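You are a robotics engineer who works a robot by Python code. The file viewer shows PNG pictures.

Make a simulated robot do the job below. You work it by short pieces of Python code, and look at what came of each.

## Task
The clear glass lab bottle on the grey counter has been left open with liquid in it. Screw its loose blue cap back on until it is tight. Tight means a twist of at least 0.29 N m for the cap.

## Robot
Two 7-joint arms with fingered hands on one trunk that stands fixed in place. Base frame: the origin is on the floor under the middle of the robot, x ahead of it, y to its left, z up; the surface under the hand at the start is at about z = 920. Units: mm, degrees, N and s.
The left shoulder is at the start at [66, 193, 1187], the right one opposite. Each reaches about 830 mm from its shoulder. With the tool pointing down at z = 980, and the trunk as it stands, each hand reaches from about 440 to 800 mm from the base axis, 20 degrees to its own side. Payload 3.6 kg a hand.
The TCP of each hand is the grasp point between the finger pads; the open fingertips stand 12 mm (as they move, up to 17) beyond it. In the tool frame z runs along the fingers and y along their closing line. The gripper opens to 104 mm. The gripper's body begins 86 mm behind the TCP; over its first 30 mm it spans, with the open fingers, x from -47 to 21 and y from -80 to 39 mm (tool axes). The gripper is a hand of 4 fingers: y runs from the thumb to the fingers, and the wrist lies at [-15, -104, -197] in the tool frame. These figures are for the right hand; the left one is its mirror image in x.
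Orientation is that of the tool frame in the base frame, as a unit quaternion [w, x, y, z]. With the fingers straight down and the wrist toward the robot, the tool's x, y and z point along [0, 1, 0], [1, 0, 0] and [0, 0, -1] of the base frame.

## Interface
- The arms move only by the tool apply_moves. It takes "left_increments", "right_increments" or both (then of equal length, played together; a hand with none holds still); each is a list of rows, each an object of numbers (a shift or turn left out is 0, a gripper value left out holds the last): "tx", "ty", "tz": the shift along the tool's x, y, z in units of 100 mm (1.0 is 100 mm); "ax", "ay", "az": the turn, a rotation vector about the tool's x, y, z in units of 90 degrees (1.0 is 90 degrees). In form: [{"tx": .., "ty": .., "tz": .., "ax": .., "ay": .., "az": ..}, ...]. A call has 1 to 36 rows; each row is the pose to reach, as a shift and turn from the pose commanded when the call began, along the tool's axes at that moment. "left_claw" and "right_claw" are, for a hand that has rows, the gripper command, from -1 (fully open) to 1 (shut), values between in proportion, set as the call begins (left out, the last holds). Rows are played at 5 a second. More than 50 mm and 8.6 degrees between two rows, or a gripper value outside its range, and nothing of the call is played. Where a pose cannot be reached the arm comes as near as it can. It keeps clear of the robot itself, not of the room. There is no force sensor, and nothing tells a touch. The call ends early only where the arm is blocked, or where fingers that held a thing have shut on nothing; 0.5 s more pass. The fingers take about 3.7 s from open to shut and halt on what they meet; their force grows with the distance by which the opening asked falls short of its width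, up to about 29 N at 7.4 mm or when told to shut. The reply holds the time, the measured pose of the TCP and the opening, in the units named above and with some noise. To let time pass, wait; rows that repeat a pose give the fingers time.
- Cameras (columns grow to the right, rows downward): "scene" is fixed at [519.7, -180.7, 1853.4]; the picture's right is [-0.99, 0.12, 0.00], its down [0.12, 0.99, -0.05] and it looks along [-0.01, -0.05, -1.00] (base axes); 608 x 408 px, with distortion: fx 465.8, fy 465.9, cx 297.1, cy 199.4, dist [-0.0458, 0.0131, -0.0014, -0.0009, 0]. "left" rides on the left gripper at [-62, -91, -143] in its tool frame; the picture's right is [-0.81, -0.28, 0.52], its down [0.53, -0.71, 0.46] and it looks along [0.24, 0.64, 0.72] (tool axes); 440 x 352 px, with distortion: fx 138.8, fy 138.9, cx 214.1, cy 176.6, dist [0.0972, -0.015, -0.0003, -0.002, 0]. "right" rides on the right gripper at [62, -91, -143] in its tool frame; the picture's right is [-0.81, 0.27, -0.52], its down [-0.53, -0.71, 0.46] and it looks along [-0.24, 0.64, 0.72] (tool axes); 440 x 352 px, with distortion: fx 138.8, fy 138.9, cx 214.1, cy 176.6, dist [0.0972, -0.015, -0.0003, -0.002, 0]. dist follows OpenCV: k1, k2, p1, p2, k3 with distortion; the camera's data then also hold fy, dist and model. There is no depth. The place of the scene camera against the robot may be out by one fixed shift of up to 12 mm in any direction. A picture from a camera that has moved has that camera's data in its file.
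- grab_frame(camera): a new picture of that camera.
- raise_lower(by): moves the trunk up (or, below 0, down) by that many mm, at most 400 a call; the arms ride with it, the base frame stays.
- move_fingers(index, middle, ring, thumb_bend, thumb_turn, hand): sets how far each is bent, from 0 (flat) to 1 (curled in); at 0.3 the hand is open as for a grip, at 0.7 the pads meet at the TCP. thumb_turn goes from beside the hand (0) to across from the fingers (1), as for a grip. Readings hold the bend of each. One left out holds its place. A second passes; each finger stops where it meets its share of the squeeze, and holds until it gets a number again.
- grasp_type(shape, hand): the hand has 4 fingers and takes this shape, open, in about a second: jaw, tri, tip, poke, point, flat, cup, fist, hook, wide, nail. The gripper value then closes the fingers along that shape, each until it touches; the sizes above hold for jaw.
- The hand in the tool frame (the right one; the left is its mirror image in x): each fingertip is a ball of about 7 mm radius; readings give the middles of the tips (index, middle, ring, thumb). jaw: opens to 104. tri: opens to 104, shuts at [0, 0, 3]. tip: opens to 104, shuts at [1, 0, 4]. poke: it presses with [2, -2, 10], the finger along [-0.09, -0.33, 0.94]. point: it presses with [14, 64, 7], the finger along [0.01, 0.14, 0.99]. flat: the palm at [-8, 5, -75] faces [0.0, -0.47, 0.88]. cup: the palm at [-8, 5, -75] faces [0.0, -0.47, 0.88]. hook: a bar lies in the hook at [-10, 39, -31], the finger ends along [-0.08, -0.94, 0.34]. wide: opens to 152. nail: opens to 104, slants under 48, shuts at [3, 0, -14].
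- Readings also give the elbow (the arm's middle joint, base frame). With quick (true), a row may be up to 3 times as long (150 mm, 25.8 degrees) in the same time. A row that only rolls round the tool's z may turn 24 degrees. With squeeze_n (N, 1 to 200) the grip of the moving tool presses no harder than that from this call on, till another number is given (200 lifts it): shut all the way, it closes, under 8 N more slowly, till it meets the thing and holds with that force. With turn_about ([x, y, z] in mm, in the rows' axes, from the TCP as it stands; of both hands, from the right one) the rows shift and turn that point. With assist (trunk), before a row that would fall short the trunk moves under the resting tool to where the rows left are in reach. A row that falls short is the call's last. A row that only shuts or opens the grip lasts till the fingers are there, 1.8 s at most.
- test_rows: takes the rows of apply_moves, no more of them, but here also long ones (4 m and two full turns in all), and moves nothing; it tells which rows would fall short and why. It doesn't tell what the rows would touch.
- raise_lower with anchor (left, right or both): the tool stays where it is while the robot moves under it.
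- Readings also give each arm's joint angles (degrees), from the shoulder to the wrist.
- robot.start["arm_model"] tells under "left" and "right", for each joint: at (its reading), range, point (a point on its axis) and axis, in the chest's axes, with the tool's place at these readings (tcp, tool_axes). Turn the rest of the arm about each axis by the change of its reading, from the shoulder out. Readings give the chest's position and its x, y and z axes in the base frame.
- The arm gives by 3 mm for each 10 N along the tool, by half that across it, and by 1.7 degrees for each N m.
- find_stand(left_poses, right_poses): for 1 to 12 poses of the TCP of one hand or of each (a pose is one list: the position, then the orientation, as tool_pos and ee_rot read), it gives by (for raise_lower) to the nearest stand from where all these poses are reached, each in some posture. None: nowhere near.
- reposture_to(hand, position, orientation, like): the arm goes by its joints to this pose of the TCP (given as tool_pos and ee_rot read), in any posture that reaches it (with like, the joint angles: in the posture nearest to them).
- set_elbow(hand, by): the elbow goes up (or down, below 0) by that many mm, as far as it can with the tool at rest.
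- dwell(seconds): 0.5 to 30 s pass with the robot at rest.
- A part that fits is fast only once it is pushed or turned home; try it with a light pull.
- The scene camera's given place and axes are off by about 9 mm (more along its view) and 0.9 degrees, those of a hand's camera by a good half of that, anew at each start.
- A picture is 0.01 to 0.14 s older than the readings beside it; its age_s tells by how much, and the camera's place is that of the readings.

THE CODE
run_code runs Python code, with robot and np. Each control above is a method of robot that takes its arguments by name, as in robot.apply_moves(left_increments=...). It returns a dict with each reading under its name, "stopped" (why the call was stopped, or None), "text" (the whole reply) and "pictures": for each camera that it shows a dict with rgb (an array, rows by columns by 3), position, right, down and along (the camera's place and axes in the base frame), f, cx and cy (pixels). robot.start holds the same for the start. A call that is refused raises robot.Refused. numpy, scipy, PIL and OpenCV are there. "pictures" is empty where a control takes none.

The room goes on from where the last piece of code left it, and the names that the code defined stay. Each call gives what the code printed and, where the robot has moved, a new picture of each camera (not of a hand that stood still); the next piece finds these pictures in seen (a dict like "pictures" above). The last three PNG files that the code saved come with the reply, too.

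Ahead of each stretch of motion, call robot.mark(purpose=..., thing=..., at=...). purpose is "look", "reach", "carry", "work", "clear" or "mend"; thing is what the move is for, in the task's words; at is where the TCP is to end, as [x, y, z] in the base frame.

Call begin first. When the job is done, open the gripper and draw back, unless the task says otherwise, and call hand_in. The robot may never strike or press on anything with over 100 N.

Request:
begin()

```text
The code runs in /workdir/runs/start0.
clock: 0.0
left_tool_pos: [471.9, 13.7, 1208.5]
left_ee_rot: [0.0, 0.706, 0.708, 0.0]
left_opening: 103.7
left_shape: jaw
left_bend: [0.3, 0.3, 0.3, 0.3, 0.97]
left_fingertips: [[-5.4, 58.0, 3.4], [11.1, 59.2, 3.6], [28.5, 60.0, -0.3], [0.7, -58.7, 1.6]]
left_joint angles: [127.3, 20.3, -59.7, 106.4, 70.1, -115.2, 75.1]
left_elbow: [361.8, 274.0, 1258.4]
right_tool_pos: [407.9, -393.0, 1254.0]
right_ee_rot: [0.0, 0.706, 0.708, 0.0]
right_opening: 103.8
right_shape: jaw
right_bend: [0.3, 0.3, 0.3, 0.3, 0.97]
right_fingertips: [[6.6, 58.1, 3.6], [-10.9, 58.8, 3.7], [-28.9, 58.8, 0.8], [0.1, -59.2, 2.9]]
right_joint angles: [42.4, 111.5, 18.2, 104.1, 108.5, -81.1, 19.9]
right_elbow: [59.5, -482.4, 1311.0]
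trunk travel left (down, up): [-419.0, 117.0]
chest position: [49.1, -1.1, 1194.8]
chest axes: [[0.8943, 0.0004, -0.4474], [-0.0004, 1.0, 0.0], [0.4474, 0.0002, 0.8943]]
at 0 s; pictures: scene, right, left
```

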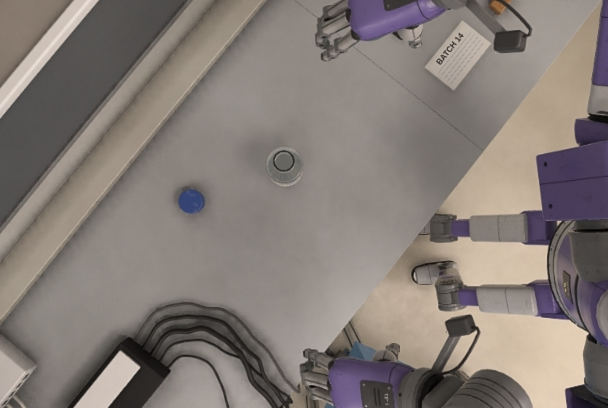

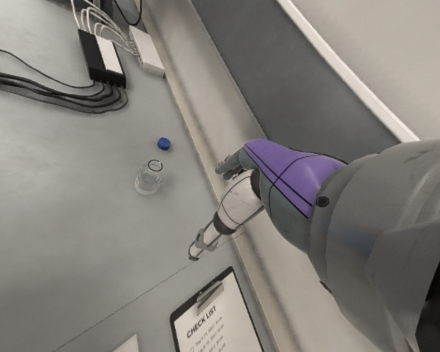

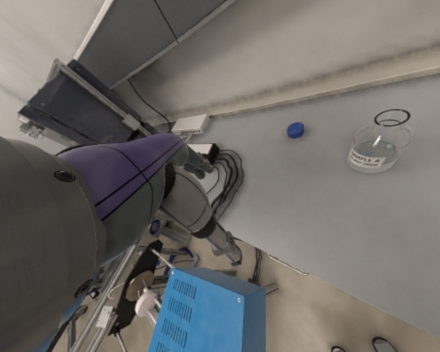

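```python
import cv2, json
from PIL import Image
S=robot.start
print(S.keys())
for k,v in S['pictures'].items():
    print(k,{a:(b if a!='rgb' else b.shape) for a,b in v.items()})
print(S['arm_model'])
def crop(p,box,s,name):
    im=p['rgb'] if isinstance(p,dict) else p
    x0,y0,x1,y1=box
    c=cv2.resize(np.ascontiguousarray(im[y0:y1,x0:x1]),None,fx=s,fy=s,interpolation=cv2.INTER_CUBIC)
    Image.fromarray(c).save(name)
P=S['pictures']
crop(P['scene'],(160,125,320,230),7,'a.png')
crop(P['right'],(120,125,190,205),11,'b.png')
crop(P['left'],(275,95,425,185),8,'c.png')
```

```text
dict_keys(['stopped', 'text', 'clock', 'left_tool_pos', 'left_ee_rot', 'left_opening', 'left_shape', 'left_bend', 'left_fingertips', 'left_joint angles', 'left_elbow', 'right_tool_pos', 'right_ee_rot', 'right_opening', 'right_shape', 'right_bend', 'right_fingertips', 'right_joint angles', 'right_elbow', 'trunk travel left (down, up)', 'chest position', 'chest axes', 'pictures', 'arm_model'])
scene {'position': array([ 519.7, -180.7, 1853.4]), 'right': array([-0.9931,  0.1171,  0.    ]), 'down': array([ 0.117 ,  0.992 , -0.0465]), 'along': array([-0.0054, -0.0462, -0.9989]), 'f': 465.8, 'cx': 297.1, 'cy': 199.4, 'fy': 465.9, 'dist': array([-0.0458,  0.0131, -0.0014, -0.0009,  0.    ]), 'model': 'radial', 'age_s': 0.089, 'rgb': (408, 608, 3)}
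right {'position': array([ 316.7, -329. , 1397.4]), 'right': array([ 0.2771, -0.8101,  0.5166]), 'down': array([-0.7132, -0.5337, -0.4544]), 'along': array([ 0.6438, -0.2426, -0.7257]), 'f': 138.8, 'cx': 214.1, 'cy': 176.6, 'fy': 138.9, 'dist': array([ 0.0972, -0.015 , -0.0003, -0.002 ,  0.    ]), 'model': 'radial', 'age_s': 0.088, 'rgb': (352, 440, 3)}
left {'position': array([ 381.3,  -47.9, 1349. ]), 'right': array([-0.2734, -0.8105, -0.518 ]), 'down': array([-0.7137,  0.532 , -0.4557]), 'along': array([ 0.6449,  0.2451, -0.7239]), 'f': 138.8, 'cx': 214.1, 'cy': 176.6, 'fy': 138.9, 'dist': array([ 0.0972, -0.015 , -0.0003, -0.002 ,  0.    ]), 'model': 'radial', 'age_s': 0.103, 'rgb': (352, 440, 3)}
{'left': {'at': [127.29, 20.28, -59.65, 106.44, 70.13, -115.17, 75.05], 'range': [[-66.0, 170.0], [-23.0, 147.0], [-147.0, 147.0], [2.0, 144.0], [-164.0, 164.0], [-115.0, 115.0], [-172.0, 172.0]], 'point': [[20.0, 124.6, 0.0], [20.0, 192.6, 0.0], [89.8, 225.1, 53.2], [250.8, 277.2, 194.3], [245.7, 199.6, 251.7], [191.5, 28.3, 329.8], [240.8, 28.3, 305.3]], 'axis': [[0.0, -1.0, 0.0], [-0.6058, 0.0, 0.7956], [-0.7463, -0.3467, -0.5683], [0.6622, -0.4739, -0.5805], [0.2765, 0.8745, -0.3985], [-0.4299, -0.2583, -0.8651], [-0.8955, -0.0003, 0.4451]], 'slides': [False, False, False, False, False, False, False], 'tcp': [373.2, 13.4, 200.1], 'tool_axes': [[-0.0005, 1.0, -0.0003], [0.8944, 0.0005, 0.4473], [0.4473, 0.0, -0.8944]]}, 'right': {'at': [42.39, 111.49, 18.19, 104.07, 108.51, -81.14, 19.92], 'range': [[-66.0, 170.0], [-23.0, 147.0], [-147.0, 147.0], [2.0, 144.0], [-164.0, 164.0], [-115.0, 115.0], [-172.0, 172.0]], 'point': [[20.0, -124.6, 0.0], [20.0, -192.6, 0.0], [-3.1, -279.7, 25.3], [-42.3, -479.6, 109.3], [5.1, -474.0, 193.4], [112.9, -408.0, 343.0], [162.2, -408.0, 318.5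]], 'axis': [[0.0, -1.0, 0.0], [-0.7386, 0.0, -0.6742], [-0.2469, -0.9305, 0.2705], [-0.8265, 0.348, 0.4425], [0.5507, 0.3372, 0.7636], [0.1519, -0.94, 0.3055], [0.8958, 0.0003, -0.4444]], 'slides': [False, False, False, False, False, False, False], 'tcp': [294.6, -393.0, 213.4], 'tool_axes': [[-0.0005, 1.0, -0.0004], [0.894, 0.0006, 0.448], [0.448, -0.0001, -0.894]]}}
at 0 s; pictures: a.png, b.png, c.png
```

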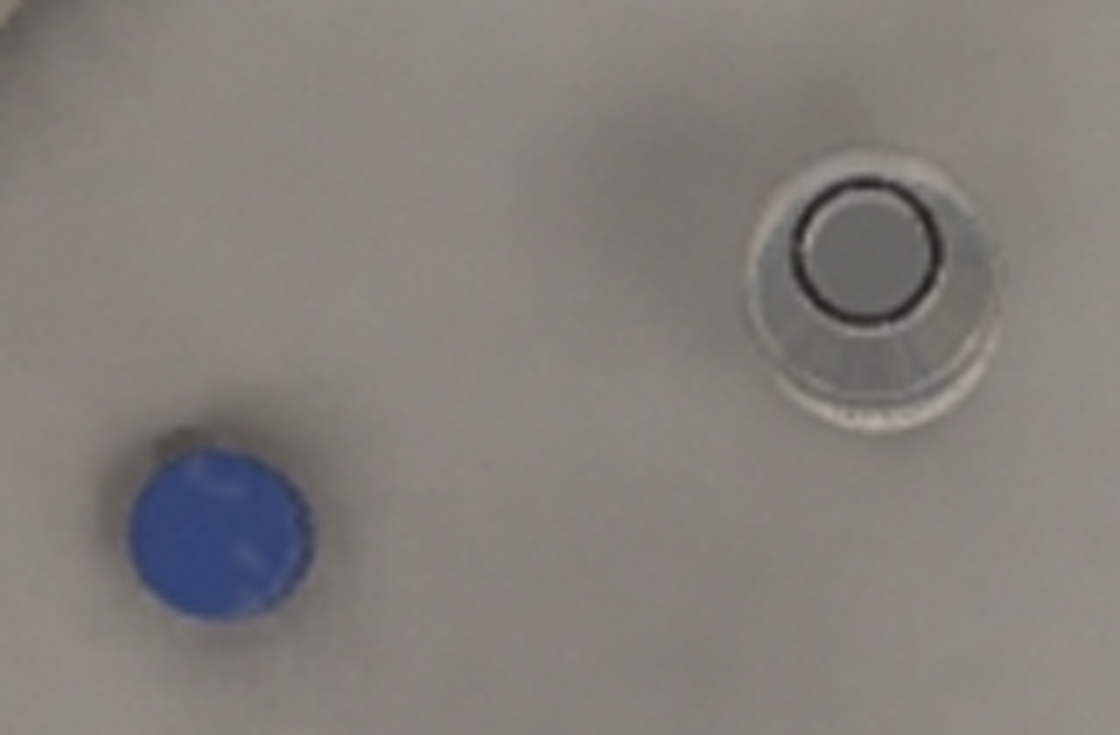

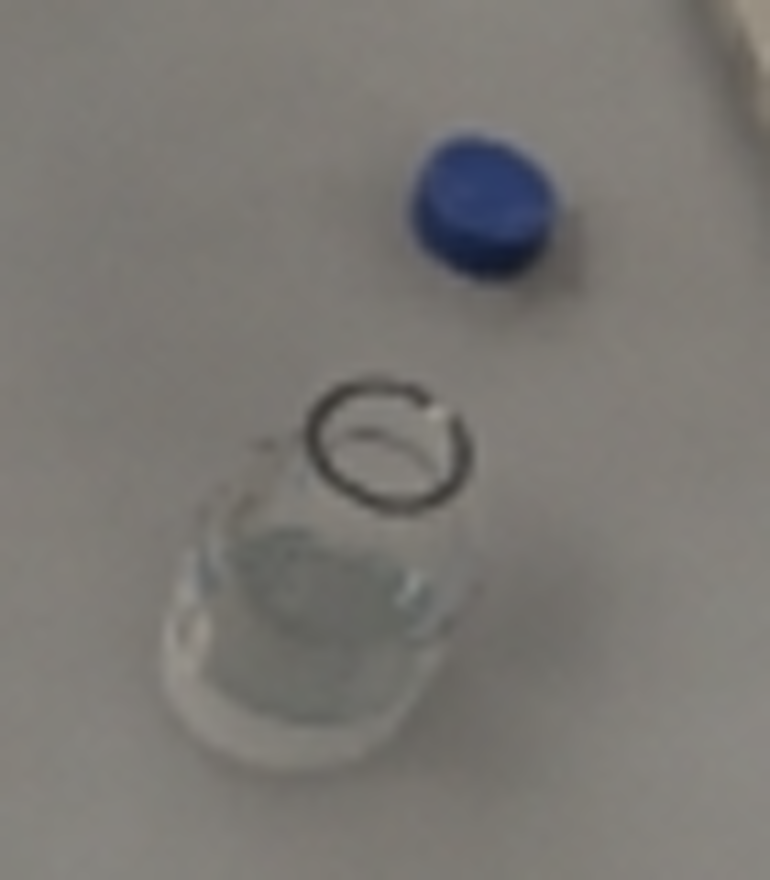

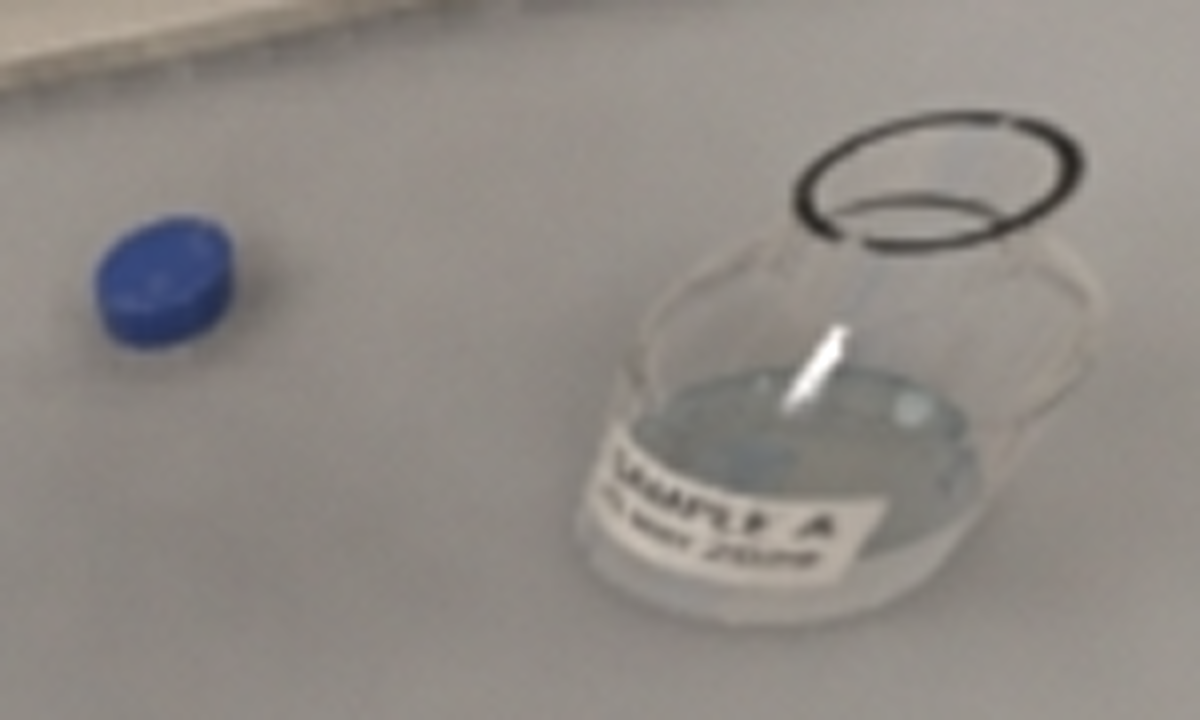

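```python
from scipy.spatial.transform import Rotation as Rot, Slerp
from scipy.optimize import least_squares
np.set_printoptions(precision=2,suppress=True,linewidth=160)
def K(p): return np.array([[p['f'],0,p['cx']],[0,p['fy'],p['cy']],[0,0,1.]])
def Rc(p):
    M=np.array([p['right'],p['down'],p['along']]).T
    u,_,vt=np.linalg.svd(M); return u@vt
def ray(p,uv):
    xy=cv2.undistortPointsIter(np.array([[uv]],float),K(p),np.array(p['dist'],float),None,None,(3,100,1e-9))[0,0]
    d=Rc(p)@np.array([xy[0],xy[1],1]); return d/np.linalg.norm(d)
def proj(p,X):
    X=np.atleast_2d(X).astype(float)
    c=(X-p['position'])@Rc(p)
    return cv2.projectPoints(c,np.zeros(3),np.zeros(3),K(p),np.array(p['dist'],float))[0][:,0]
def onz(p,uv,z):
    d=ray(p,uv); return p['position']+d*(z-p['position'][2])/d[2]
def tri(obs):
    A=np.zeros((3,3));b=np.zeros(3)
    for p,uv in obs:
        d=ray(p,uv);M=np.eye(3)-np.outer(d,d);A+=M;b+=M@p['position']
    X=np.linalg.solve(A,b)
    return X,[proj(p,X)[0]-uv for p,uv in obs]
def uc(box,s,xy): return np.array([box[0]+(xy[0]+.5)/s-.5,box[1]+(xy[1]+.5)/s-.5])
rim=[(P['scene'],uc((160,125),7,(867,252))),(P['right'],uc((120,125),11,(389,446))),(P['left'],uc((275,95),8,(938,182)))]
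cap=[(P['scene'],uc((160,125),7,(213,535))),(P['right'],uc((120,125),11,(486,192))),(P['left'],uc((275,95),8,(165,267)))]
for o in (rim,cap):
    print(tri(o))
    for i,j in((0,1),(0,2),(1,2)): print('  ',tri([o[i],o[j]]))
g=robot.grab_frame(camera='scene'); print(g.keys(), g['text'])
```

```text
(array([ 533.36, -279.86, 1059.27]), [array([-1.02,  3.88]), array([0.6 , 1.22]), array([ 3.96, -2.18])])
   (array([ 529.33, -281.63, 1071.54]), [array([1.  , 1.68]), array([1.43, 0.22])])
   (array([ 534.54, -284.6 , 1050.5 ]), [array([-1.85,  1.87]), array([ 4.58, -0.37])])
   (array([ 535.43, -276.55, 1057.62]), [array([-0.29,  0.32]), array([-0.4 , -0.55])])
(array([ 722.62, -234.91,  947.1 ]), [array([0.52, 4.58]), array([1.22, 0.78]), array([ 1.33, -0.94])])
   (array([ 717.94, -237.34,  955.93]), [array([1.73, 2.89]), array([1.78, 0.41])])
   (array([ 728.03, -239.89,  936.61]), [array([-1.25,  2.57]), array([ 2.06, -0.45])])
   (array([ 721.4 , -229.98,  948.27]), [array([-0.01,  0.01]), array([-0.01, -0.01])])
dict_keys(['stopped', 'text', 'taken', 'pictures']) taken
at 0 s; pictures: none, as the robot has not moved
```

```python
def avg(cam,n=6):
    ps=[robot.grab_frame(camera=cam)['pictures'][cam] for _ in range(n)]
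    p=dict(ps[0]); p['rgb']=np.mean([q['rgb'] for q in ps],0).round().astype(np.uint8)
    for k in('position','right','down','along'): p[k]=np.mean([q[k] for q in ps],0)
    p['sd']=np.std([q['position'] for q in ps],0)
    return p
A0={c:avg(c,8) for c in('scene','right','left')}
for c in A0: print(c,A0[c]['position'],A0[c]['sd'],A0[c]['along'])
def circ(c,r,n=72):
    t=np.linspace(0,2*np.pi,n,endpoint=False)
    return np.c_[c[0]+r*np.cos(t),c[1]+r*np.sin(t),np.full(n,c[2])]
def over(p,box,s,name,curves,gain=1.0):
    x0,y0,x1,y1=box
    c=cv2.resize(np.ascontiguousarray(p['rgb'][y0:y1,x0:x1]),None,fx=s,fy=s,interpolation=cv2.INTER_CUBIC)
    c=np.clip(c*gain,0,255).astype(np.uint8)
    for X in curves:
        for u in proj(p,X):
            if np.all(np.abs(u)<5000): cv2.circle(c,(int(round((u[0]-x0+.5)*s-.5)),int(round((u[1]-y0+.5)*s-.5))),1,(255,0,0),-1)
    Image.fromarray(c).save(name)
cv=[circ((535.4,-276.5,1057.6),19),circ((535.4,-276.5,922),34),circ((535.4,-276.5,1005),34),circ((721.4,-230,947),24),circ((721.4,-230,922),24)]
over(A0['scene'],(160,125,320,230),7,'a.png',cv,1.3)
over(A0['right'],(120,125,190,205),11,'b.png',cv,1.4)
over(A0['left'],(275,95,425,185),8,'c.png',cv,1.3)
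```

```text
scene [ 519.7 -180.7 1853.4] [0. 0. 0.] [-0.01 -0.05 -1.  ]
right [ 316.7 -329.  1397.4] [0. 0. 0.] [ 0.64 -0.24 -0.73]
left [ 381.3  -47.9 1349. ] [0. 0. 0.] [ 0.64  0.25 -0.72]
at 0 s; pictures: a.png, b.png, c.png
```

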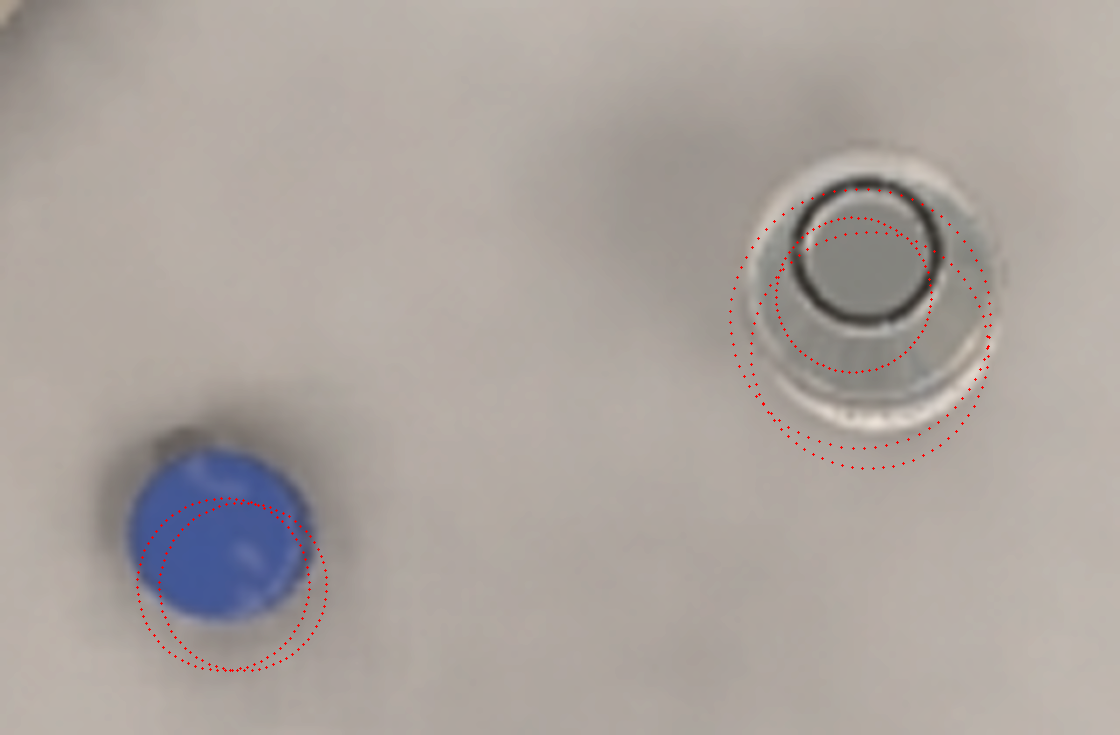

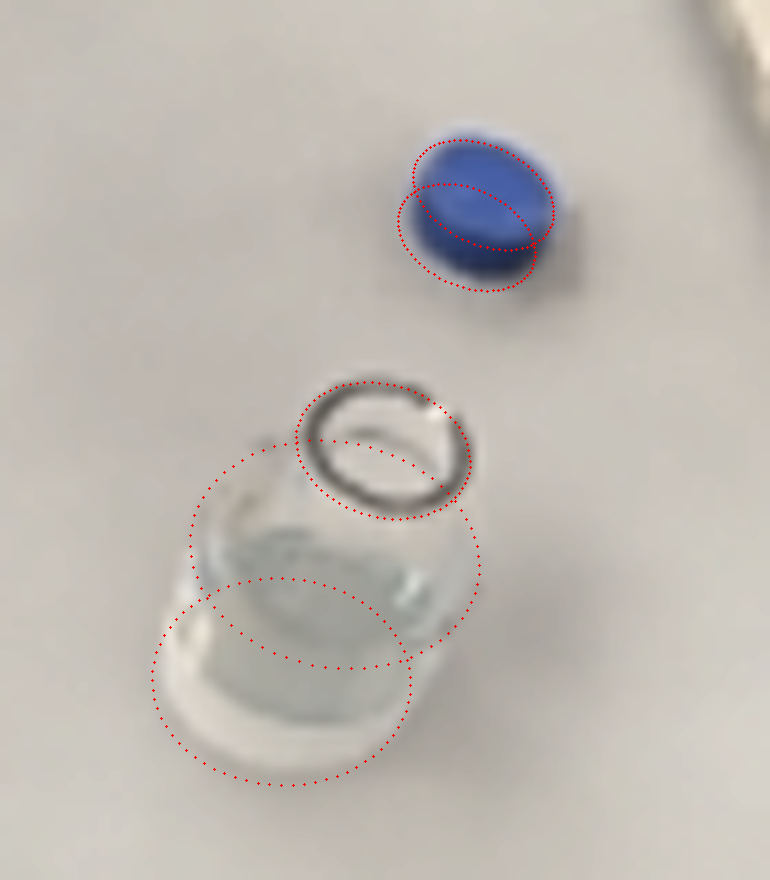

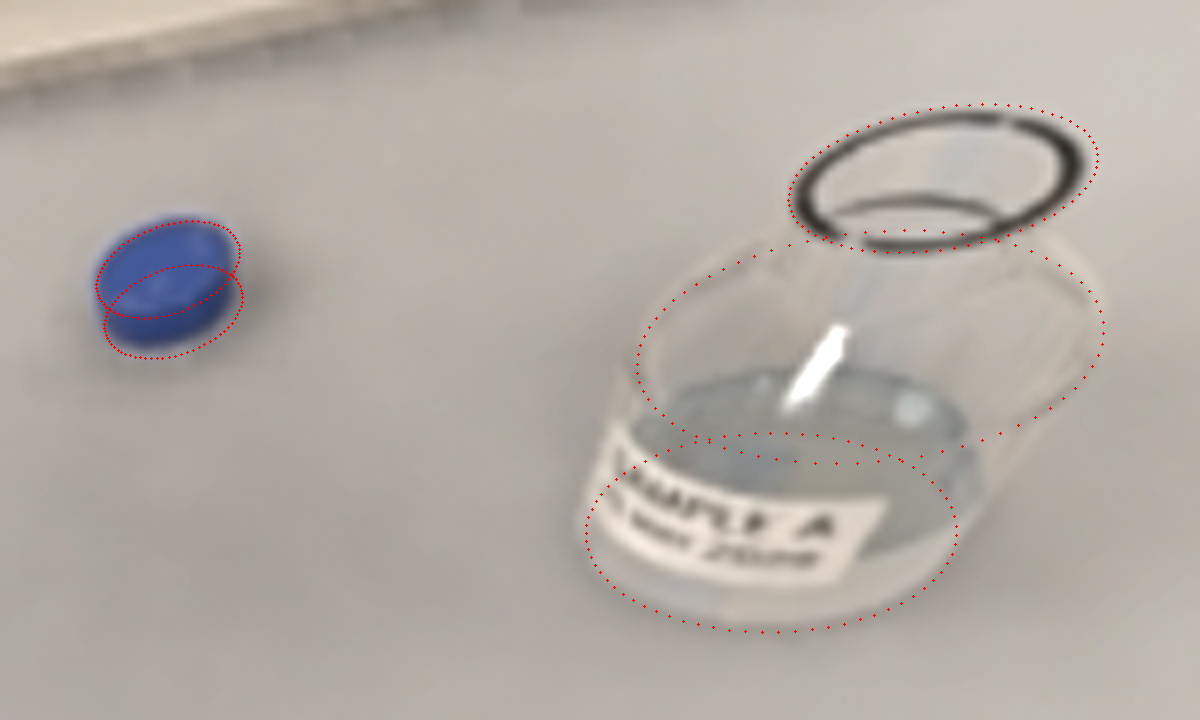

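```python
AM=S['arm_model']
def q2R(q): return Rot.from_quat([q[1],q[2],q[3],q[0]]).as_matrix()
def R2q(R):
    x,y,z,w=Rot.from_matrix(R).as_quat(); return [float(w),float(x),float(y),float(z)]
def chest(r): return np.array(r['chest position']),np.array(r['chest axes']).T
def rod(a,t):
    Kx=np.array([[0,-a[2],a[1]],[a[2],0,-a[0]],[-a[1],a[0],0]]); return np.eye(3)+np.sin(t)*Kx+(1-np.cos(t))*Kx@Kx
def fk(h,q,ch):
    m=AM[h];R=np.eye(3);t=np.zeros(3);pts=[]
    for i in range(7):
        a=np.array(m['axis'][i]);a=a/np.linalg.norm(a);p=np.array(m['point'][i])
        pts.append(R@p+t)
        Ri=rod(a,np.radians(q[i]-m['at'][i]))
        t=t+R@(p-Ri@p);R=R@Ri
    cp,cR=ch
    return cR@(R@np.array(m['tcp'])+t)+cp, cR@R@np.array(m['tool_axes']).T, np.array(pts)@cR.T+cp
CH=chest(S)
for h in('left','right'): print(fk(h,S[h+'_joint angles'],CH))
def ik(h,p,R,q0,ch,w=0.02):
    rg=np.array(AM[h]['range']);q0=np.clip(q0,rg[:,0]+1,rg[:,1]-1)
    def f(q):
        a,B,_=fk(h,q,ch)
        return np.r_[a-p,Rot.from_matrix(B@R.T).as_rotvec()*300,w*(q-q0)]
    s=least_squares(f,q0,bounds=(rg[:,0],rg[:,1]),max_nfev=60)
    return s.x,np.linalg.norm(s.fun[:6])
R0=np.array([[0,1,0],[1,0,0],[0,0,-1.]]).T
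def Rz(a): return rod([0,0,1],np.radians(a))
def Rdown(yaw): return Rz(yaw)@R0
B=np.array([535.4,-276.5,1057.6]);C=np.array([721.4,-230,947])
q0=np.array(S['right_joint angles'])
for sg in(1,-1):
    q=q0.copy()
    for y in range(0,200,20):
        q,e=ik('right',B,Rdown(sg*y),q,CH); print(sg*y,q.round(),round(e,1),fk('right',q,CH)[2][3].round())
for y in (-30,0,20,40,60,80):
    q,e=ik('right',C-[0,0,8],Rdown(y),q0,CH); print('cap',y,q.round(),round(e,1),fk('right',q,CH)[2][3].round())
```

```text
(array([ 472.68,   12.83, 1206.66]), array([[-0.,  1., -0.],
       [ 1.,  0.,  0.],
       [ 0., -0., -1.]]), array([[  66.94,  123.51, 1185.85],
       [  66.91,  191.51, 1185.85],
       [ 153.11,  224.08, 1202.21],
       [ 360.18,  276.33, 1256.38],
       [ 381.43,  198.74, 1309.95],
       [ 368.2 ,   27.37, 1403.96],
       [ 401.32,   27.48, 1359.99]]))
(array([ 408.26, -393.8 , 1253.98]), array([[-0.,  1.,  0.],
       [ 1.,  0., -0.],
       [-0.,  0., -1.]]), array([[  67.04, -125.69, 1185.85],
       [  67.06, -193.69, 1185.85],
       [  57.75, -280.79, 1218.83],
       [  60.33, -480.67, 1311.52],
       [ 140.33, -474.98, 1365.54],
       [ 303.6 , -408.8 , 1451.09],
       [ 336.76, -408.78, 1407.15]]))
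0 [ -5. 127.  27. 112.  85. -43.  55.] 0.0 [ 194. -433. 1343.]
20 [-10. 120.  34. 107. 100. -42.  19.] 0.0 [ 189. -456. 1308.]
40 [-20. 117.  45.  99. 118. -47. -17.] 0.0 [ 197. -462. 1281.]
60 [-29. 119.  54.  89. 132. -58. -47.] 0.0 [ 219. -455. 1268.]
80 [-36. 124.  60.  77. 140. -72. -70.] 0.0 [ 248. -438. 1262.]
100 [-42. 131.  64.  65. 144. -87. -89.] 0.0 [ 281. -411. 1258.]
120 [ -45.  139.   65.   53.  143. -101. -108.] 0.0 [ 312. -378. 1253.]
140 [ -48.  147.   65.   43.  139. -113. -127.] 0.0 [ 336. -342. 1250.]
160 [ -45.  147.   62.   51.  134. -115. -142.] 16.6 [ 333. -342. 1260.]
180 [ -42.  147.   59.   59.  128. -115. -157.] 28.2 [ 329. -343. 1272.]
0 [ -5. 127.  27. 112.  85. -43.  55.] 0.0 [ 194. -433. 1343.]
-20 [ -6. 134.  27. 114.  79. -52.  82.] 0.0 [ 212. -407. 1364.]
-40 [ -8. 142.  28. 112.  83. -62. 102.] 0.0 [ 234. -373. 1381.]
-60 [-13. 147.  33. 106.  90. -74. 117.] 0.0 [ 260. -350. 1377.]
-80 [-23. 147.  43.  97.  93. -91. 129.] 0.0 [ 288. -347. 1347.]
-100 [ -33.  147.   56.   86.   94. -106.  142.] 0.0 [ 313. -343. 1310.]
-120 [ -40.  147.   63.   78.   98. -115.  156.] 8.8 [ 325. -342. 1285.]
-140 [ -39.  147.   60.   73.  109. -115.  171.] 24.5 [ 325. -342. 1285.]
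-160 [ -39.  147.   54.   60.  119. -115.  172.] 57.7 [ 324. -344. 1283.]
-180 [ -39.  147.   42.   48.  134. -115.  172.] 103.2 [ 324. -347. 1280.]
cap -30 [-66. 147.  85.  66.  55. -66.  73.] 23.8 [ 344. -339. 1171.]
cap 0 [-66. 147.  84.  58.  73. -50.  33.] 1.0 [ 344. -339. 1171.]
cap 20 [-66. 147.  84.  51.  95. -46.  -3.] 2.5 [ 344. -339. 1170.]
cap 40 [-66. 147.  83.  45. 116. -49. -37.] 17.4 [ 344. -339. 1170.]
cap 60 [-66. 147.  83.  41. 127. -58. -62.] 41.2 [ 344. -339. 1170.]
cap 80 [-66. 147.  84.  40. 131. -67. -81.] 69.3 [ 344. -339. 1170.]
at 0 s; pictures: none, as the robot has not moved
```

```python
def Rside(th,tilt,roll=0):
    # left hand: x down, z horizontal at heading th; pitched down about y by tilt; roll about z
    z=np.array([1,0,0.]);x=np.array([0,0,-1.]);y=np.cross(z,x)
    return Rz(th)@rod([0,1,0],np.radians(tilt))@np.array([x,y,z]).T@Rz(roll)
def pose(p,R): return [float(v) for v in p]+R2q(R)
def rows(p0,Ra,poses):
    out=[]
    for p,R in poses:
        t=Ra.T@(np.array(p)-p0)/100;a=np.degrees(Rot.from_matrix(Ra.T@R).as_rotvec())/90
        out.append(dict(tx=float(t[0]),ty=float(t[1]),tz=float(t[2]),ax=float(a[0]),ay=float(a[1]),az=float(a[2])))
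    return out
cmd={h:(np.array(S[h+'_tool_pos']),q2R(S[h+'_ee_rot'])) for h in('left','right')}
ql0=np.array(S['left_joint angles'])
for th in(-60,-75,-90,-105):
  for tl in (10,25):
    q,e=ik('left',np.r_[B[:2],978],Rside(th,tl),ql0,CH); pts=fk('left',q,CH)[2]
    print(th,tl,q.round(),round(e,1),pts[3].round(),pts[5].round())
for y in(-20,0,10,20,40,60):
    print(y,robot.find_stand(right_poses=[pose(C-[0,0,10],Rdown(y))])['text'])
    print(robot.test_rows(right_increments=rows(*cmd['right'],[(C+[0,0,80],Rdown(y)),(C-[0,0,10],Rdown(y))]))['text'])
print(robot.test_rows(left_increments=rows(*cmd['left'],[(np.r_[B[0]-15,B[1]+90,1000],Rside(-80,15)),(np.r_[B[:2],978],Rside(-80,15))]))['text'])
```

```text
-60 10 [ 82.  -6. -90.  84. -25. -67. 170.] 0.0 [ 321.  130. 1014.] [ 346. -158.  998.]
-60 25 [ 86.  -8. -85.  86.  -8. -74. 152.] 0.0 [ 331.  120. 1033.] [ 352. -168. 1048.]
-75 10 [ 52. -11. -49.  86. -18. -33. 113.] 0.0 [214. 109. 922.] [ 384. -113.  998.]
-75 25 [ 76.  -3. -71.  89.  -5. -55. 128.] 0.0 [309. 149. 992.] [ 387. -125. 1048.]
-90 10 [ 58.  -7. -46.  82.  24. -26.  79.] 0.0 [243. 131. 934.] [431. -80. 998.]
-90 25 [ 71.  -2. -59.  85.  17. -41.  96.] 0.0 [297. 155. 976.] [ 431.  -91. 1048.]
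-105 10 [ 69.  -3. -51.  71.  74. -25.  41.] 0.0 [290. 152. 969.] [485. -59. 998.]
-105 25 [ 78.  -0. -60.  76.  54. -33.  64.] 0.0 [ 320.  165. 1004.] [ 482.  -71. 1048.]
-20 by: -100.0
right hand would fall short: row 1, 2 (row 1: joint 2 at its end (1 is at the shoulder); short by 19.0 mm and 1.0 degrees; another posture of the arm reaches the last pose; with assist the robot looks for a place from which the rows are in reach)
right fingertips at the last pose, as now bent (base frame): [[778.0, -245.0, 935.0], [773.0, -261.0, 934.0], [767.0, -277.0, 938.0], [666.0, -210.0, 936.0]]
0 by: -100.0
every row is in reach
right fingertips at the last pose, as now bent (base frame): [[780.0, -225.0, 935.0], [781.0, -242.0, 934.0], [780.0, -259.0, 938.0], [663.0, -231.0, 936.0]]
10 by: -100.0
every row is in reach
right fingertips at the last pose, as now bent (base frame): [[778.0, -215.0, 935.0], [782.0, -231.0, 934.0], [784.0, -248.0, 938.0], [663.0, -241.0, 936.0]]
20 by: -100.0
right hand would fall short: row 1, 2 (row 1: joint 2 at its end (1 is at the shoulder); short by 6.0 mm and 0.0 degrees; another posture of the arm reaches the last pose; with assist the robot looks for a place from which the rows are in reach)
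right fingertips at the last pose, as now bent (base frame): [[774.0, -205.0, 935.0], [781.0, -221.0, 934.0], [787.0, -237.0, 938.0], [666.0, -251.0, 936.0]]
40 by: None
right hand would fall short: row 1, 2 (row 1: joint 2 at its end (1 is at the shoulder); short by 24.0 mm and 2.0 degrees; another posture of the arm reaches the last pose; with assist the robot looks for a place from which the rows are in reach)
right fingertips at the last pose, as now bent (base frame): [[762.0, -189.0, 935.0], [774.0, -201.0, 934.0], [785.0, -214.0, 938.0], [676.0, -269.0, 936.0]]
60 by: None
right hand would fall short: row 1, 2 (row 1: joint 2 at its end (1 is at the shoulder); short by 55.0 mm and 8.0 degrees; no clear posture reaches the last pose from here; it does with the tool turned by [-15.0, -26.0, 0.0] degrees about the base axes; with assist the robot looks for a place from which the rows are in reach)
right fingertips at the last pose, as now bent (base frame): [[745.0, -178.0, 935.0], [761.0, -185.0, 934.0], [775.0, -194.0, 938.0], [692.0, -282.0, 936.0]]
every row is in reach
left fingertips at the last pose, as now bent (base frame): [[592.0, -271.0, 982.0], [593.0, -268.0, 966.0], [592.0, -260.0, 950.0], [477.0, -289.0, 977.0]]
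at 0 s; pictures: scene
```

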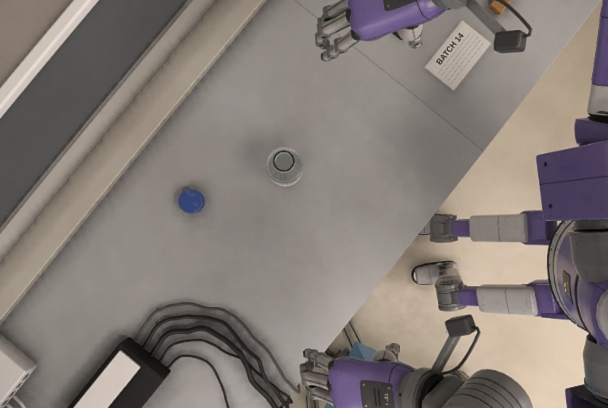

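```python
def ikm(h,p,R,q0,ch,w=0.01,wl=6):
    rg=np.array(AM[h]['range']);q0=np.clip(q0,rg[:,0]+1,rg[:,1]-1);mid=rg.mean(1);hw=(rg[:,1]-rg[:,0])/2
    def f(q):
        a,Bm,_=fk(h,q,ch)
        return np.r_[(a-p)*3,Rot.from_matrix(Bm@R.T).as_rotvec()*900,w*(q-q0),wl*((q-mid)/hw)**4]
    s=least_squares(f,q0,bounds=(rg[:,0],rg[:,1]),max_nfev=150)
    return s.x,np.linalg.norm(s.fun[:6])/3
qa=np.array([110,33,-90,58,73,-50,33.])
for y in (-20,0,20,40,60):
    q,e=ikm('right',C-[0,0,10],Rdown(y),qa,CH); print('cap',y,q.round(),round(e,1),fk('right',q,CH)[2][3].round())
qh,e=ikm('right',C+[0,0,90],Rdown(20),qa,CH);print(qh,e)
for s in np.linspace(0,1,9):
    p,R,pts=fk('right',q0+(qh-q0)*s,CH);print(p.round(),R[:,2],pts[3].round())
for sg in(1,-1):
    q=qh.copy()
    for y in range(0,200,20):
        q,e=ikm('right',B,Rdown(sg*y),q,CH); print(sg*y,q.round(),round(e,1),fk('right',q,CH)[2][3].round())
```

```text
cap -20 [105.  29. -77.  58.  49. -67.  54.] 0.0 [ 350. -318. 1136.]
cap 0 [103.  32. -71.  57.  58. -59.  27.] 0.0 [ 341. -334. 1128.]
cap 20 [102.  31. -66.  49.  73. -57.  -6.] 0.0 [ 343. -329. 1126.]
cap 40 [104.  22. -56.  27.  84. -64. -45.] 0.0 [ 362. -287. 1138.]
cap 60 [110.  17. -76.  11. 112. -71. -73.] 23.3 [ 372. -260. 1159.]
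[112.83  30.87 -68.14  49.17  76.92 -65.86  -4.34] 0.0010940531982682837
[ 408. -394. 1254.] [ 0. -0. -1.] [  60. -481. 1312.]
[ 430. -446. 1222.] [ 0.06  0.16 -0.99] [  66. -499. 1257.]
[ 461. -475. 1174.] [ 0.09  0.29 -0.95] [  88. -506. 1207.]
[ 503. -475. 1120.] [ 0.09  0.38 -0.92] [ 125. -501. 1165.]
[ 551. -447. 1071.] [ 0.05  0.42 -0.91] [ 171. -485. 1136.]
[ 601. -399. 1036.] [ 0.    0.41 -0.91] [ 222. -459. 1123.]
[ 647. -340. 1017.] [-0.04  0.34 -0.94] [ 273. -423. 1127.]
[ 687. -281. 1017.] [-0.05  0.2  -0.98] [ 316. -380. 1147.]
[ 721. -230. 1037.] [-0.  0. -1.] [ 349. -330. 1178.]
0 [115.  67. -75. 112.  68. -76.  46.] 0.0 [ 213. -471. 1189.]
20 [110.  69. -69. 107.  81. -70.  19.] 0.0 [ 205. -475. 1180.]
40 [107.  67. -65.  99.  95. -70. -10.] 0.0 [ 212. -471. 1174.]
60 [108.  63. -66.  89. 107. -76. -35.] 0.0 [ 232. -460. 1174.]
80 [114.  58. -72.  77. 117. -86. -59.] 0.0 [ 258. -442. 1185.]
100 [121.  51. -83.  65. 125. -96. -81.] 0.0 [ 286. -417. 1205.]
120 [ 126.   43.  -95.   53.  131. -106. -103.] 0.0 [ 314. -383. 1226.]
140 [ 130.   34. -107.   44.  134. -115. -125.] 0.1 [ 336. -345. 1240.]
160 [ 139.   22. -145.   40.  154. -115. -155.] 0.6 [ 349. -294. 1278.]
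180 [ 141.   19. -147.   44.  146. -115. -172.] 2.6 [ 350. -280. 1289.]
0 [115.  67. -75. 112.  68. -76.  46.] 0.0 [ 213. -471. 1189.]
-20 [124.  63. -86. 114.  63. -86.  70.] 0.0 [ 232. -459. 1209.]
-40 [133.  57. -98. 112.  64. -94.  92.] 0.0 [ 256. -438. 1238.]
-60 [ 141.   49. -109.  106.   71. -100.  112.] 0.0 [ 278. -409. 1270.]
-80 [ 145.   40. -118.   97.   82. -104.  129.] 0.0 [ 297. -376. 1295.]
-100 [ 147.   33. -124.   86.   94. -106.  142.] 0.0 [ 313. -344. 1309.]
-120 [ 146.   27. -130.   75.  107. -109.  153.] 0.0 [ 326. -316. 1312.]
-140 [ 144.   23. -134.   63.  118. -112.  164.] 0.0 [ 338. -297. 1304.]
-160 [ 144.   17. -147.   50.  137. -113.  172.] 1.4 [ 347. -272. 1302.]
-180 [ 137.   19. -147.   35.  142. -115.  172.] 63.5 [ 357. -281. 1266.]
at 0 s; pictures: none, as the robot has not moved
```

```python
crop(A0['scene'],(0,0,608,408),2,'a.png');crop(A0['right'],(0,0,440,352),3,'b.png');crop(A0['left'],(0,0,440,352),3,'c.png')
for uv in[(265,0),(0,325),(484,150),(330,345),(190,302),(128,336)]: print(uv,onz(A0['scene'],uv,922))
print(tri([(A0['scene'],(376,350)),(A0['left'],(266,287))]))
print(tri([(A0['scene'],(353,342)),(A0['left'],(266,287))]))
print(tri([(A0['scene'],(353,342)),(A0['left'],(246,294))]))
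```

```text
(265, 0) [ 532.01 -638.91  922.  ]
(0, 325) [1138.52  -41.62  922.  ]
(484, 150) [ 126.35 -278.71  922.  ]
(330, 345) [483.61  71.15 922.  ]
(190, 302) [750.26 -45.57 922.  ]
(128, 336) [881.26   7.77 922.  ]
(array([386.25,  99.52, 865.29]), [array([-0.48, -4.33]), array([-3.19,  0.98])])
(array([390.98, 216.  , 405.51]), [array([0.55, 1.83]), array([ 0.93, -0.61])])
(array([414.36,  74.43, 992.74]), [array([17.36, 10.4 ]), array([  3.71, -21.91])])
at 0 s; pictures: a.png, b.png, c.png
```

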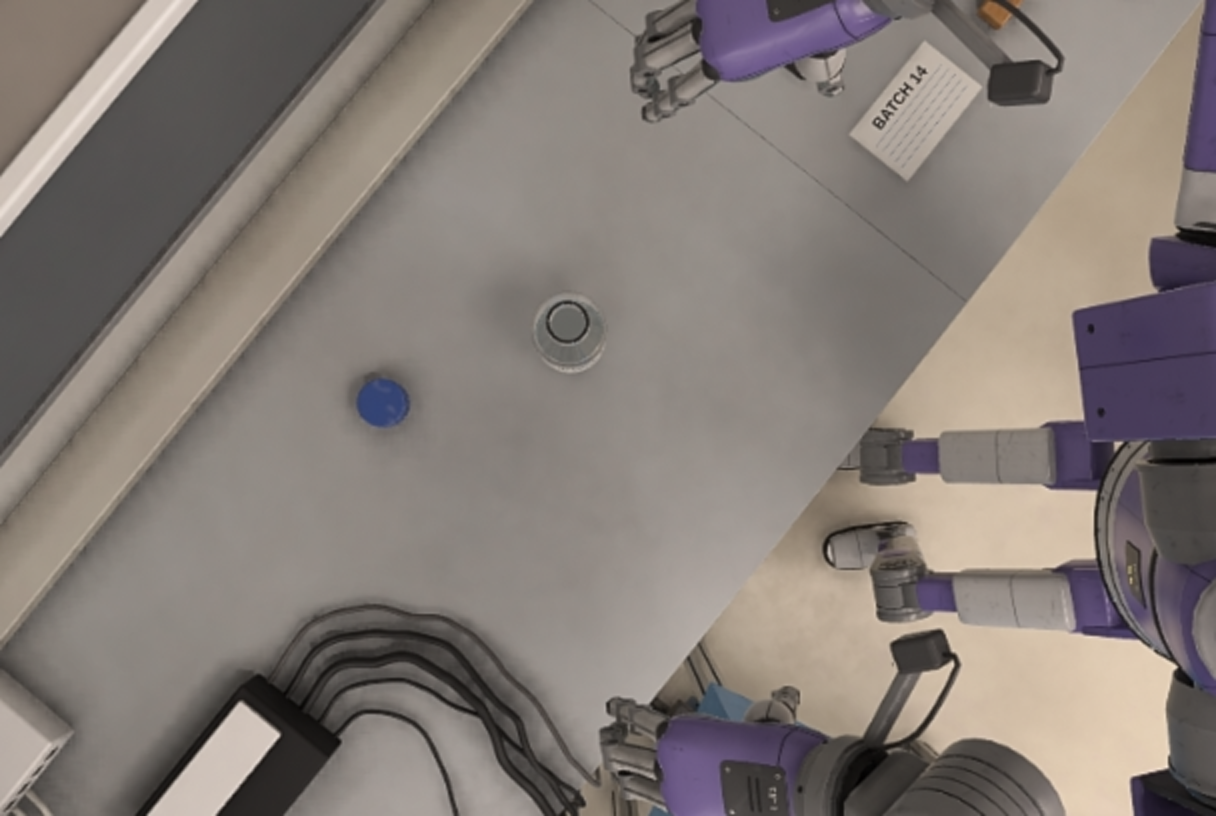

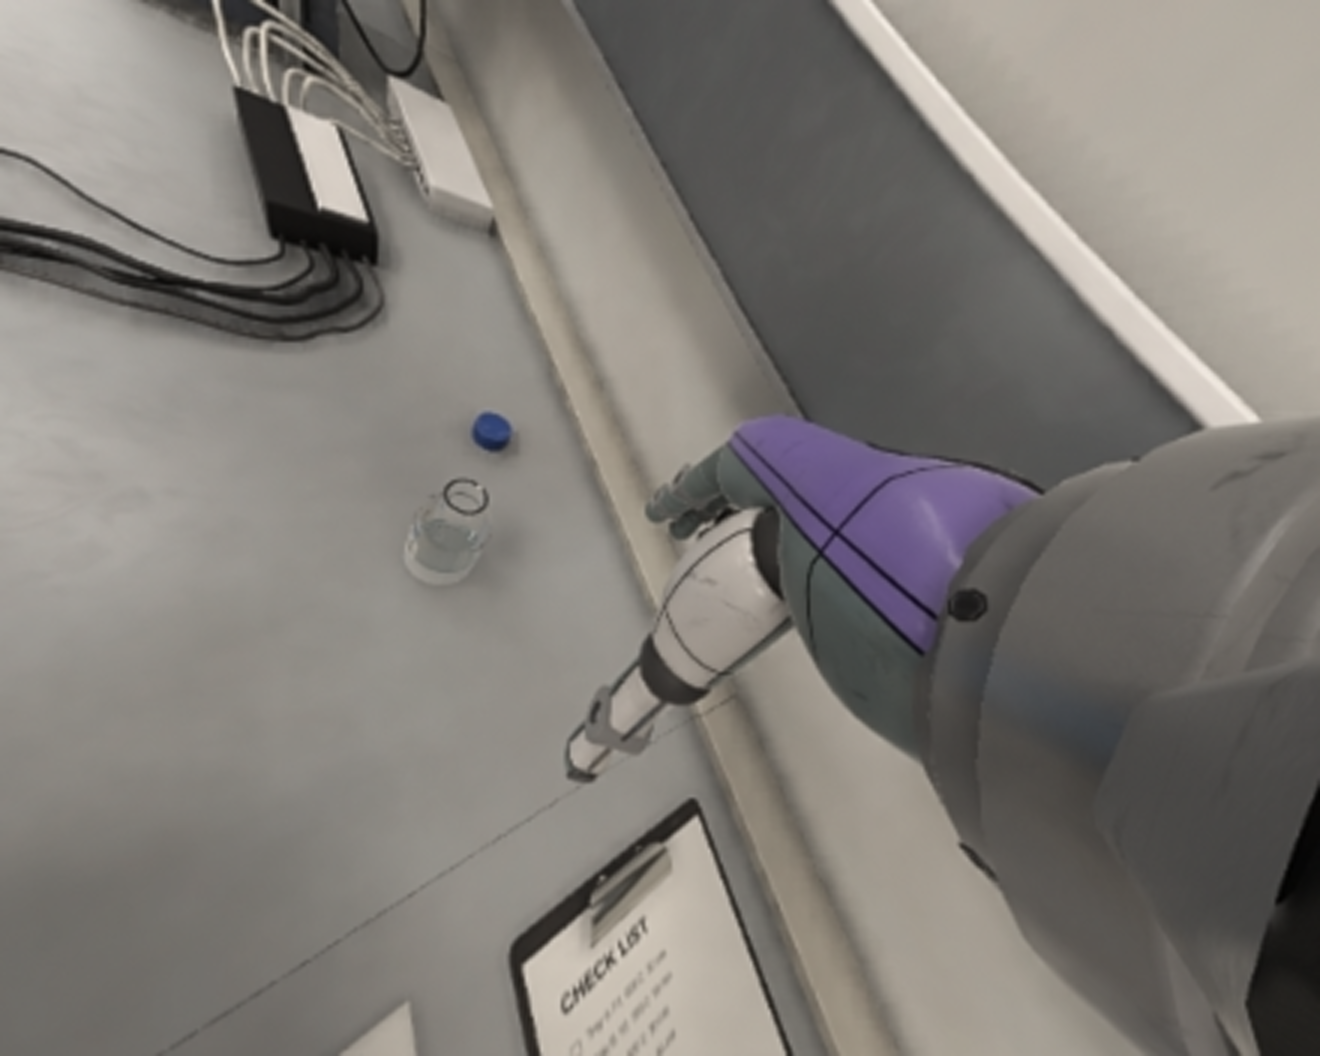

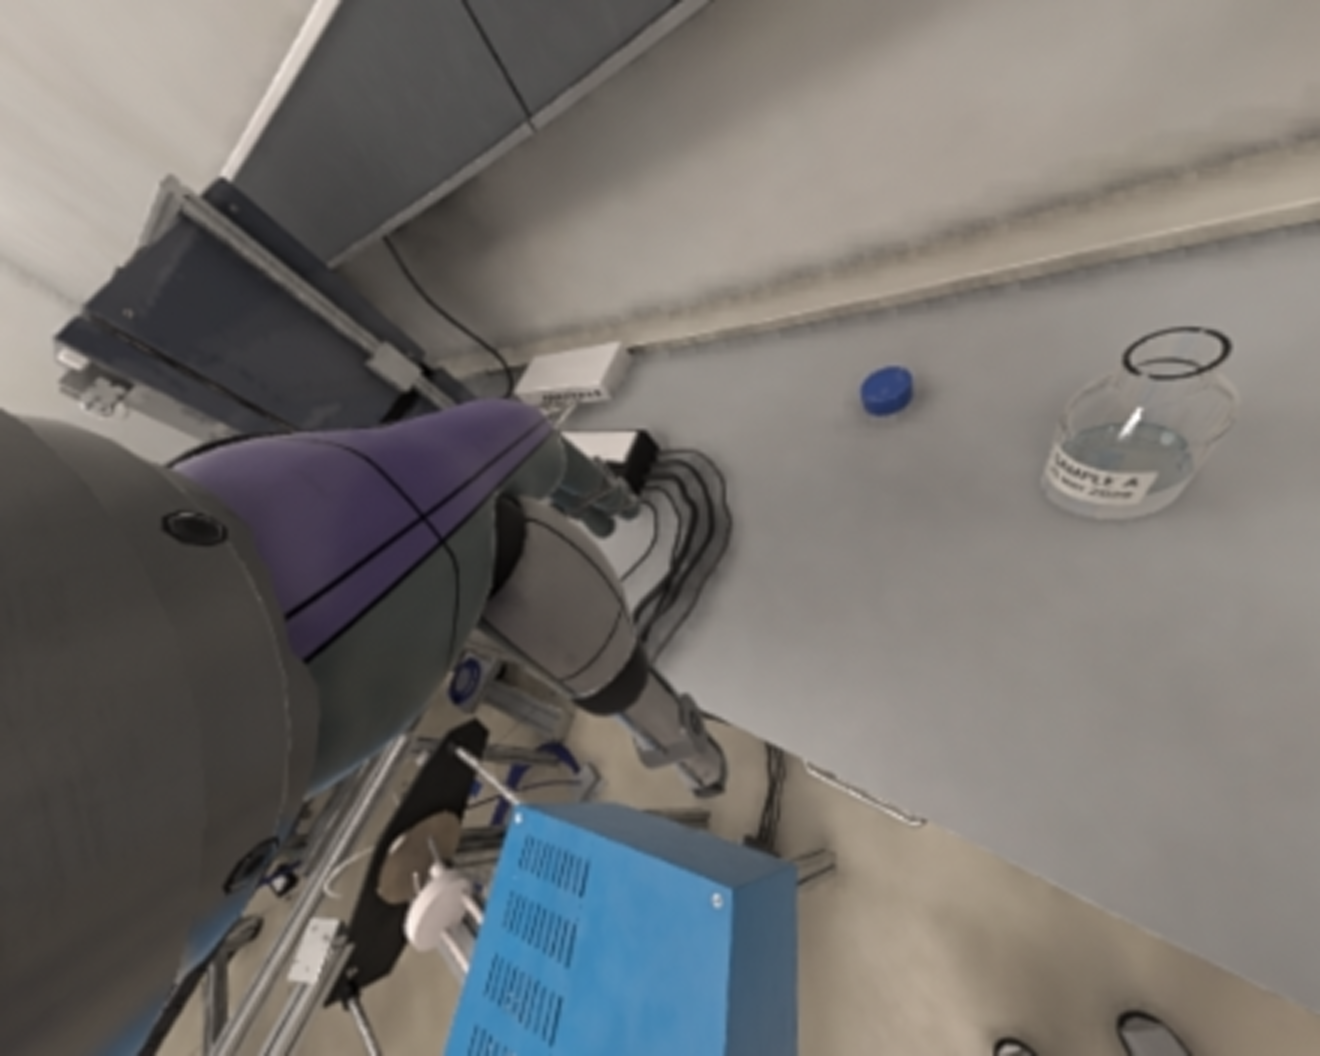

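```python
n=np.array([-0.985,1,0])/1.4036
w0=np.array([532,-639,0])
def plane(p,a,b):
    nn=np.cross(ray(p,a),ray(p,b));nn/=np.linalg.norm(nn);return nn,nn@p['position']
def line_at(pl,X):
    t=np.array([1,0.985,0])/1.4036
    A=np.array([a for a,_ in pl]+[t]);b=np.array([d for _,d in pl]+[t@X])
    Y=np.linalg.lstsq(A,b,rcond=None)[0];return Y,(Y-w0)@n
print('cab low',line_at([plane(A0['scene'],(195,0),(0,228)),plane(A0['right'],(188,0),(268,140)),plane(A0['left'],(237,0),(112,87))],C))
print('cab top',line_at([plane(A0['scene'],(98,0),(0,117)),plane(A0['right'],(277,0),(402,141)),plane(A0['left'],(112,0),(78,59))],C))
for z in(600,700,750,800,900):print(onz(A0['left'],(244,296),z))
for s in np.linspace(0,1,9):
    p,R,pts=fk('right',q0+(qh-q0)*s,CH);print(p.round(),round((p-w0)@n),np.linalg.norm((p-B)[:2]).round())
```

```text
cab low (array([ 805.87, -315.67, 1247.82]), np.float64(38.16423517111867))
cab top (array([ 803.41, -313.3 , 1403.  ]), np.float64(41.57756971151593))
[387.37 271.1  600.  ]
[386.56 228.51 700.  ]
[386.16 207.22 750.  ]
[385.75 185.92 800.  ]
[384.94 143.33 900.  ]
[ 408. -394. 1254.] 262 173.0
[ 430. -446. 1222.] 209 200.0
[ 461. -475. 1174.] 167 212.0
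[ 503. -475. 1120.] 138 201.0
[ 551. -447. 1071.] 123 172.0
[ 601. -399. 1036.] 122 139.0
[ 647. -340. 1017.] 132 129.0
[ 687. -281. 1017.] 146 152.0
[ 721. -230. 1037.] 158 192.0
at 0 s; pictures: none, as the robot has not moved
```

```python
for H in ([715,-232,1110],[705,-235,1130]):
    H=np.array(H,float)
    qh,e=ikm('right',H,Rdown(20),qa,CH);print(qh,e)
    for s in np.linspace(0,1,11):
        p,R,pts=fk('right',q0+(qh-q0)*s,CH)
        a=cmd['right'][0];d=(H-a)/np.linalg.norm(H-a)
        print(p.round(),round((p-w0)@n),np.linalg.norm((p-B)[:2]).round(),np.linalg.norm(np.cross(p-a,d)).round())
```

```text
[121.12  29.77 -69.22  46.2   79.72 -72.38  -5.06] 0.0020099176023698193
[ 408. -394. 1254.] 262 173.0 1.0
[ 422. -438. 1234.] 220 197.0 52.0
[ 443. -467. 1201.] 185 212.0 96.0
[ 472. -478. 1163.] 157 211.0 130.0
[ 508. -469. 1126.] 137 195.0 150.0
[ 549. -444. 1095.] 127 168.0 155.0
[ 590. -405. 1073.] 126 140.0 144.0
[ 629. -359. 1063.] 131 125.0 120.0
[ 663. -312. 1066.] 141 132.0 86.0
[ 691. -268. 1081.] 152 156.0 46.0
[ 715. -232. 1110.] 162 185.0 0.0
[123.24  31.54 -70.15  48.97  80.9  -74.32  -3.56] 0.002194697501488134
[ 408. -394. 1254.] 262 173.0 1.0
[ 421. -437. 1234.] 222 197.0 50.0
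[ 441. -465. 1203.] 188 211.0 93.0
[ 468. -474. 1167.] 162 209.0 126.0
[ 504. -466. 1132.] 143 192.0 146.0
[ 543. -440. 1104.] 134 164.0 150.0
[ 584. -403. 1085.] 132 135.0 140.0
[ 621. -358. 1078.] 138 118.0 117.0
[ 655. -312. 1083.] 147 124.0 84.0
[ 682. -270. 1100.] 158 147.0 45.0
[ 705. -235. 1130.] 166 175.0 0.0
at 0 s; pictures: none, as the robot has not moved
```

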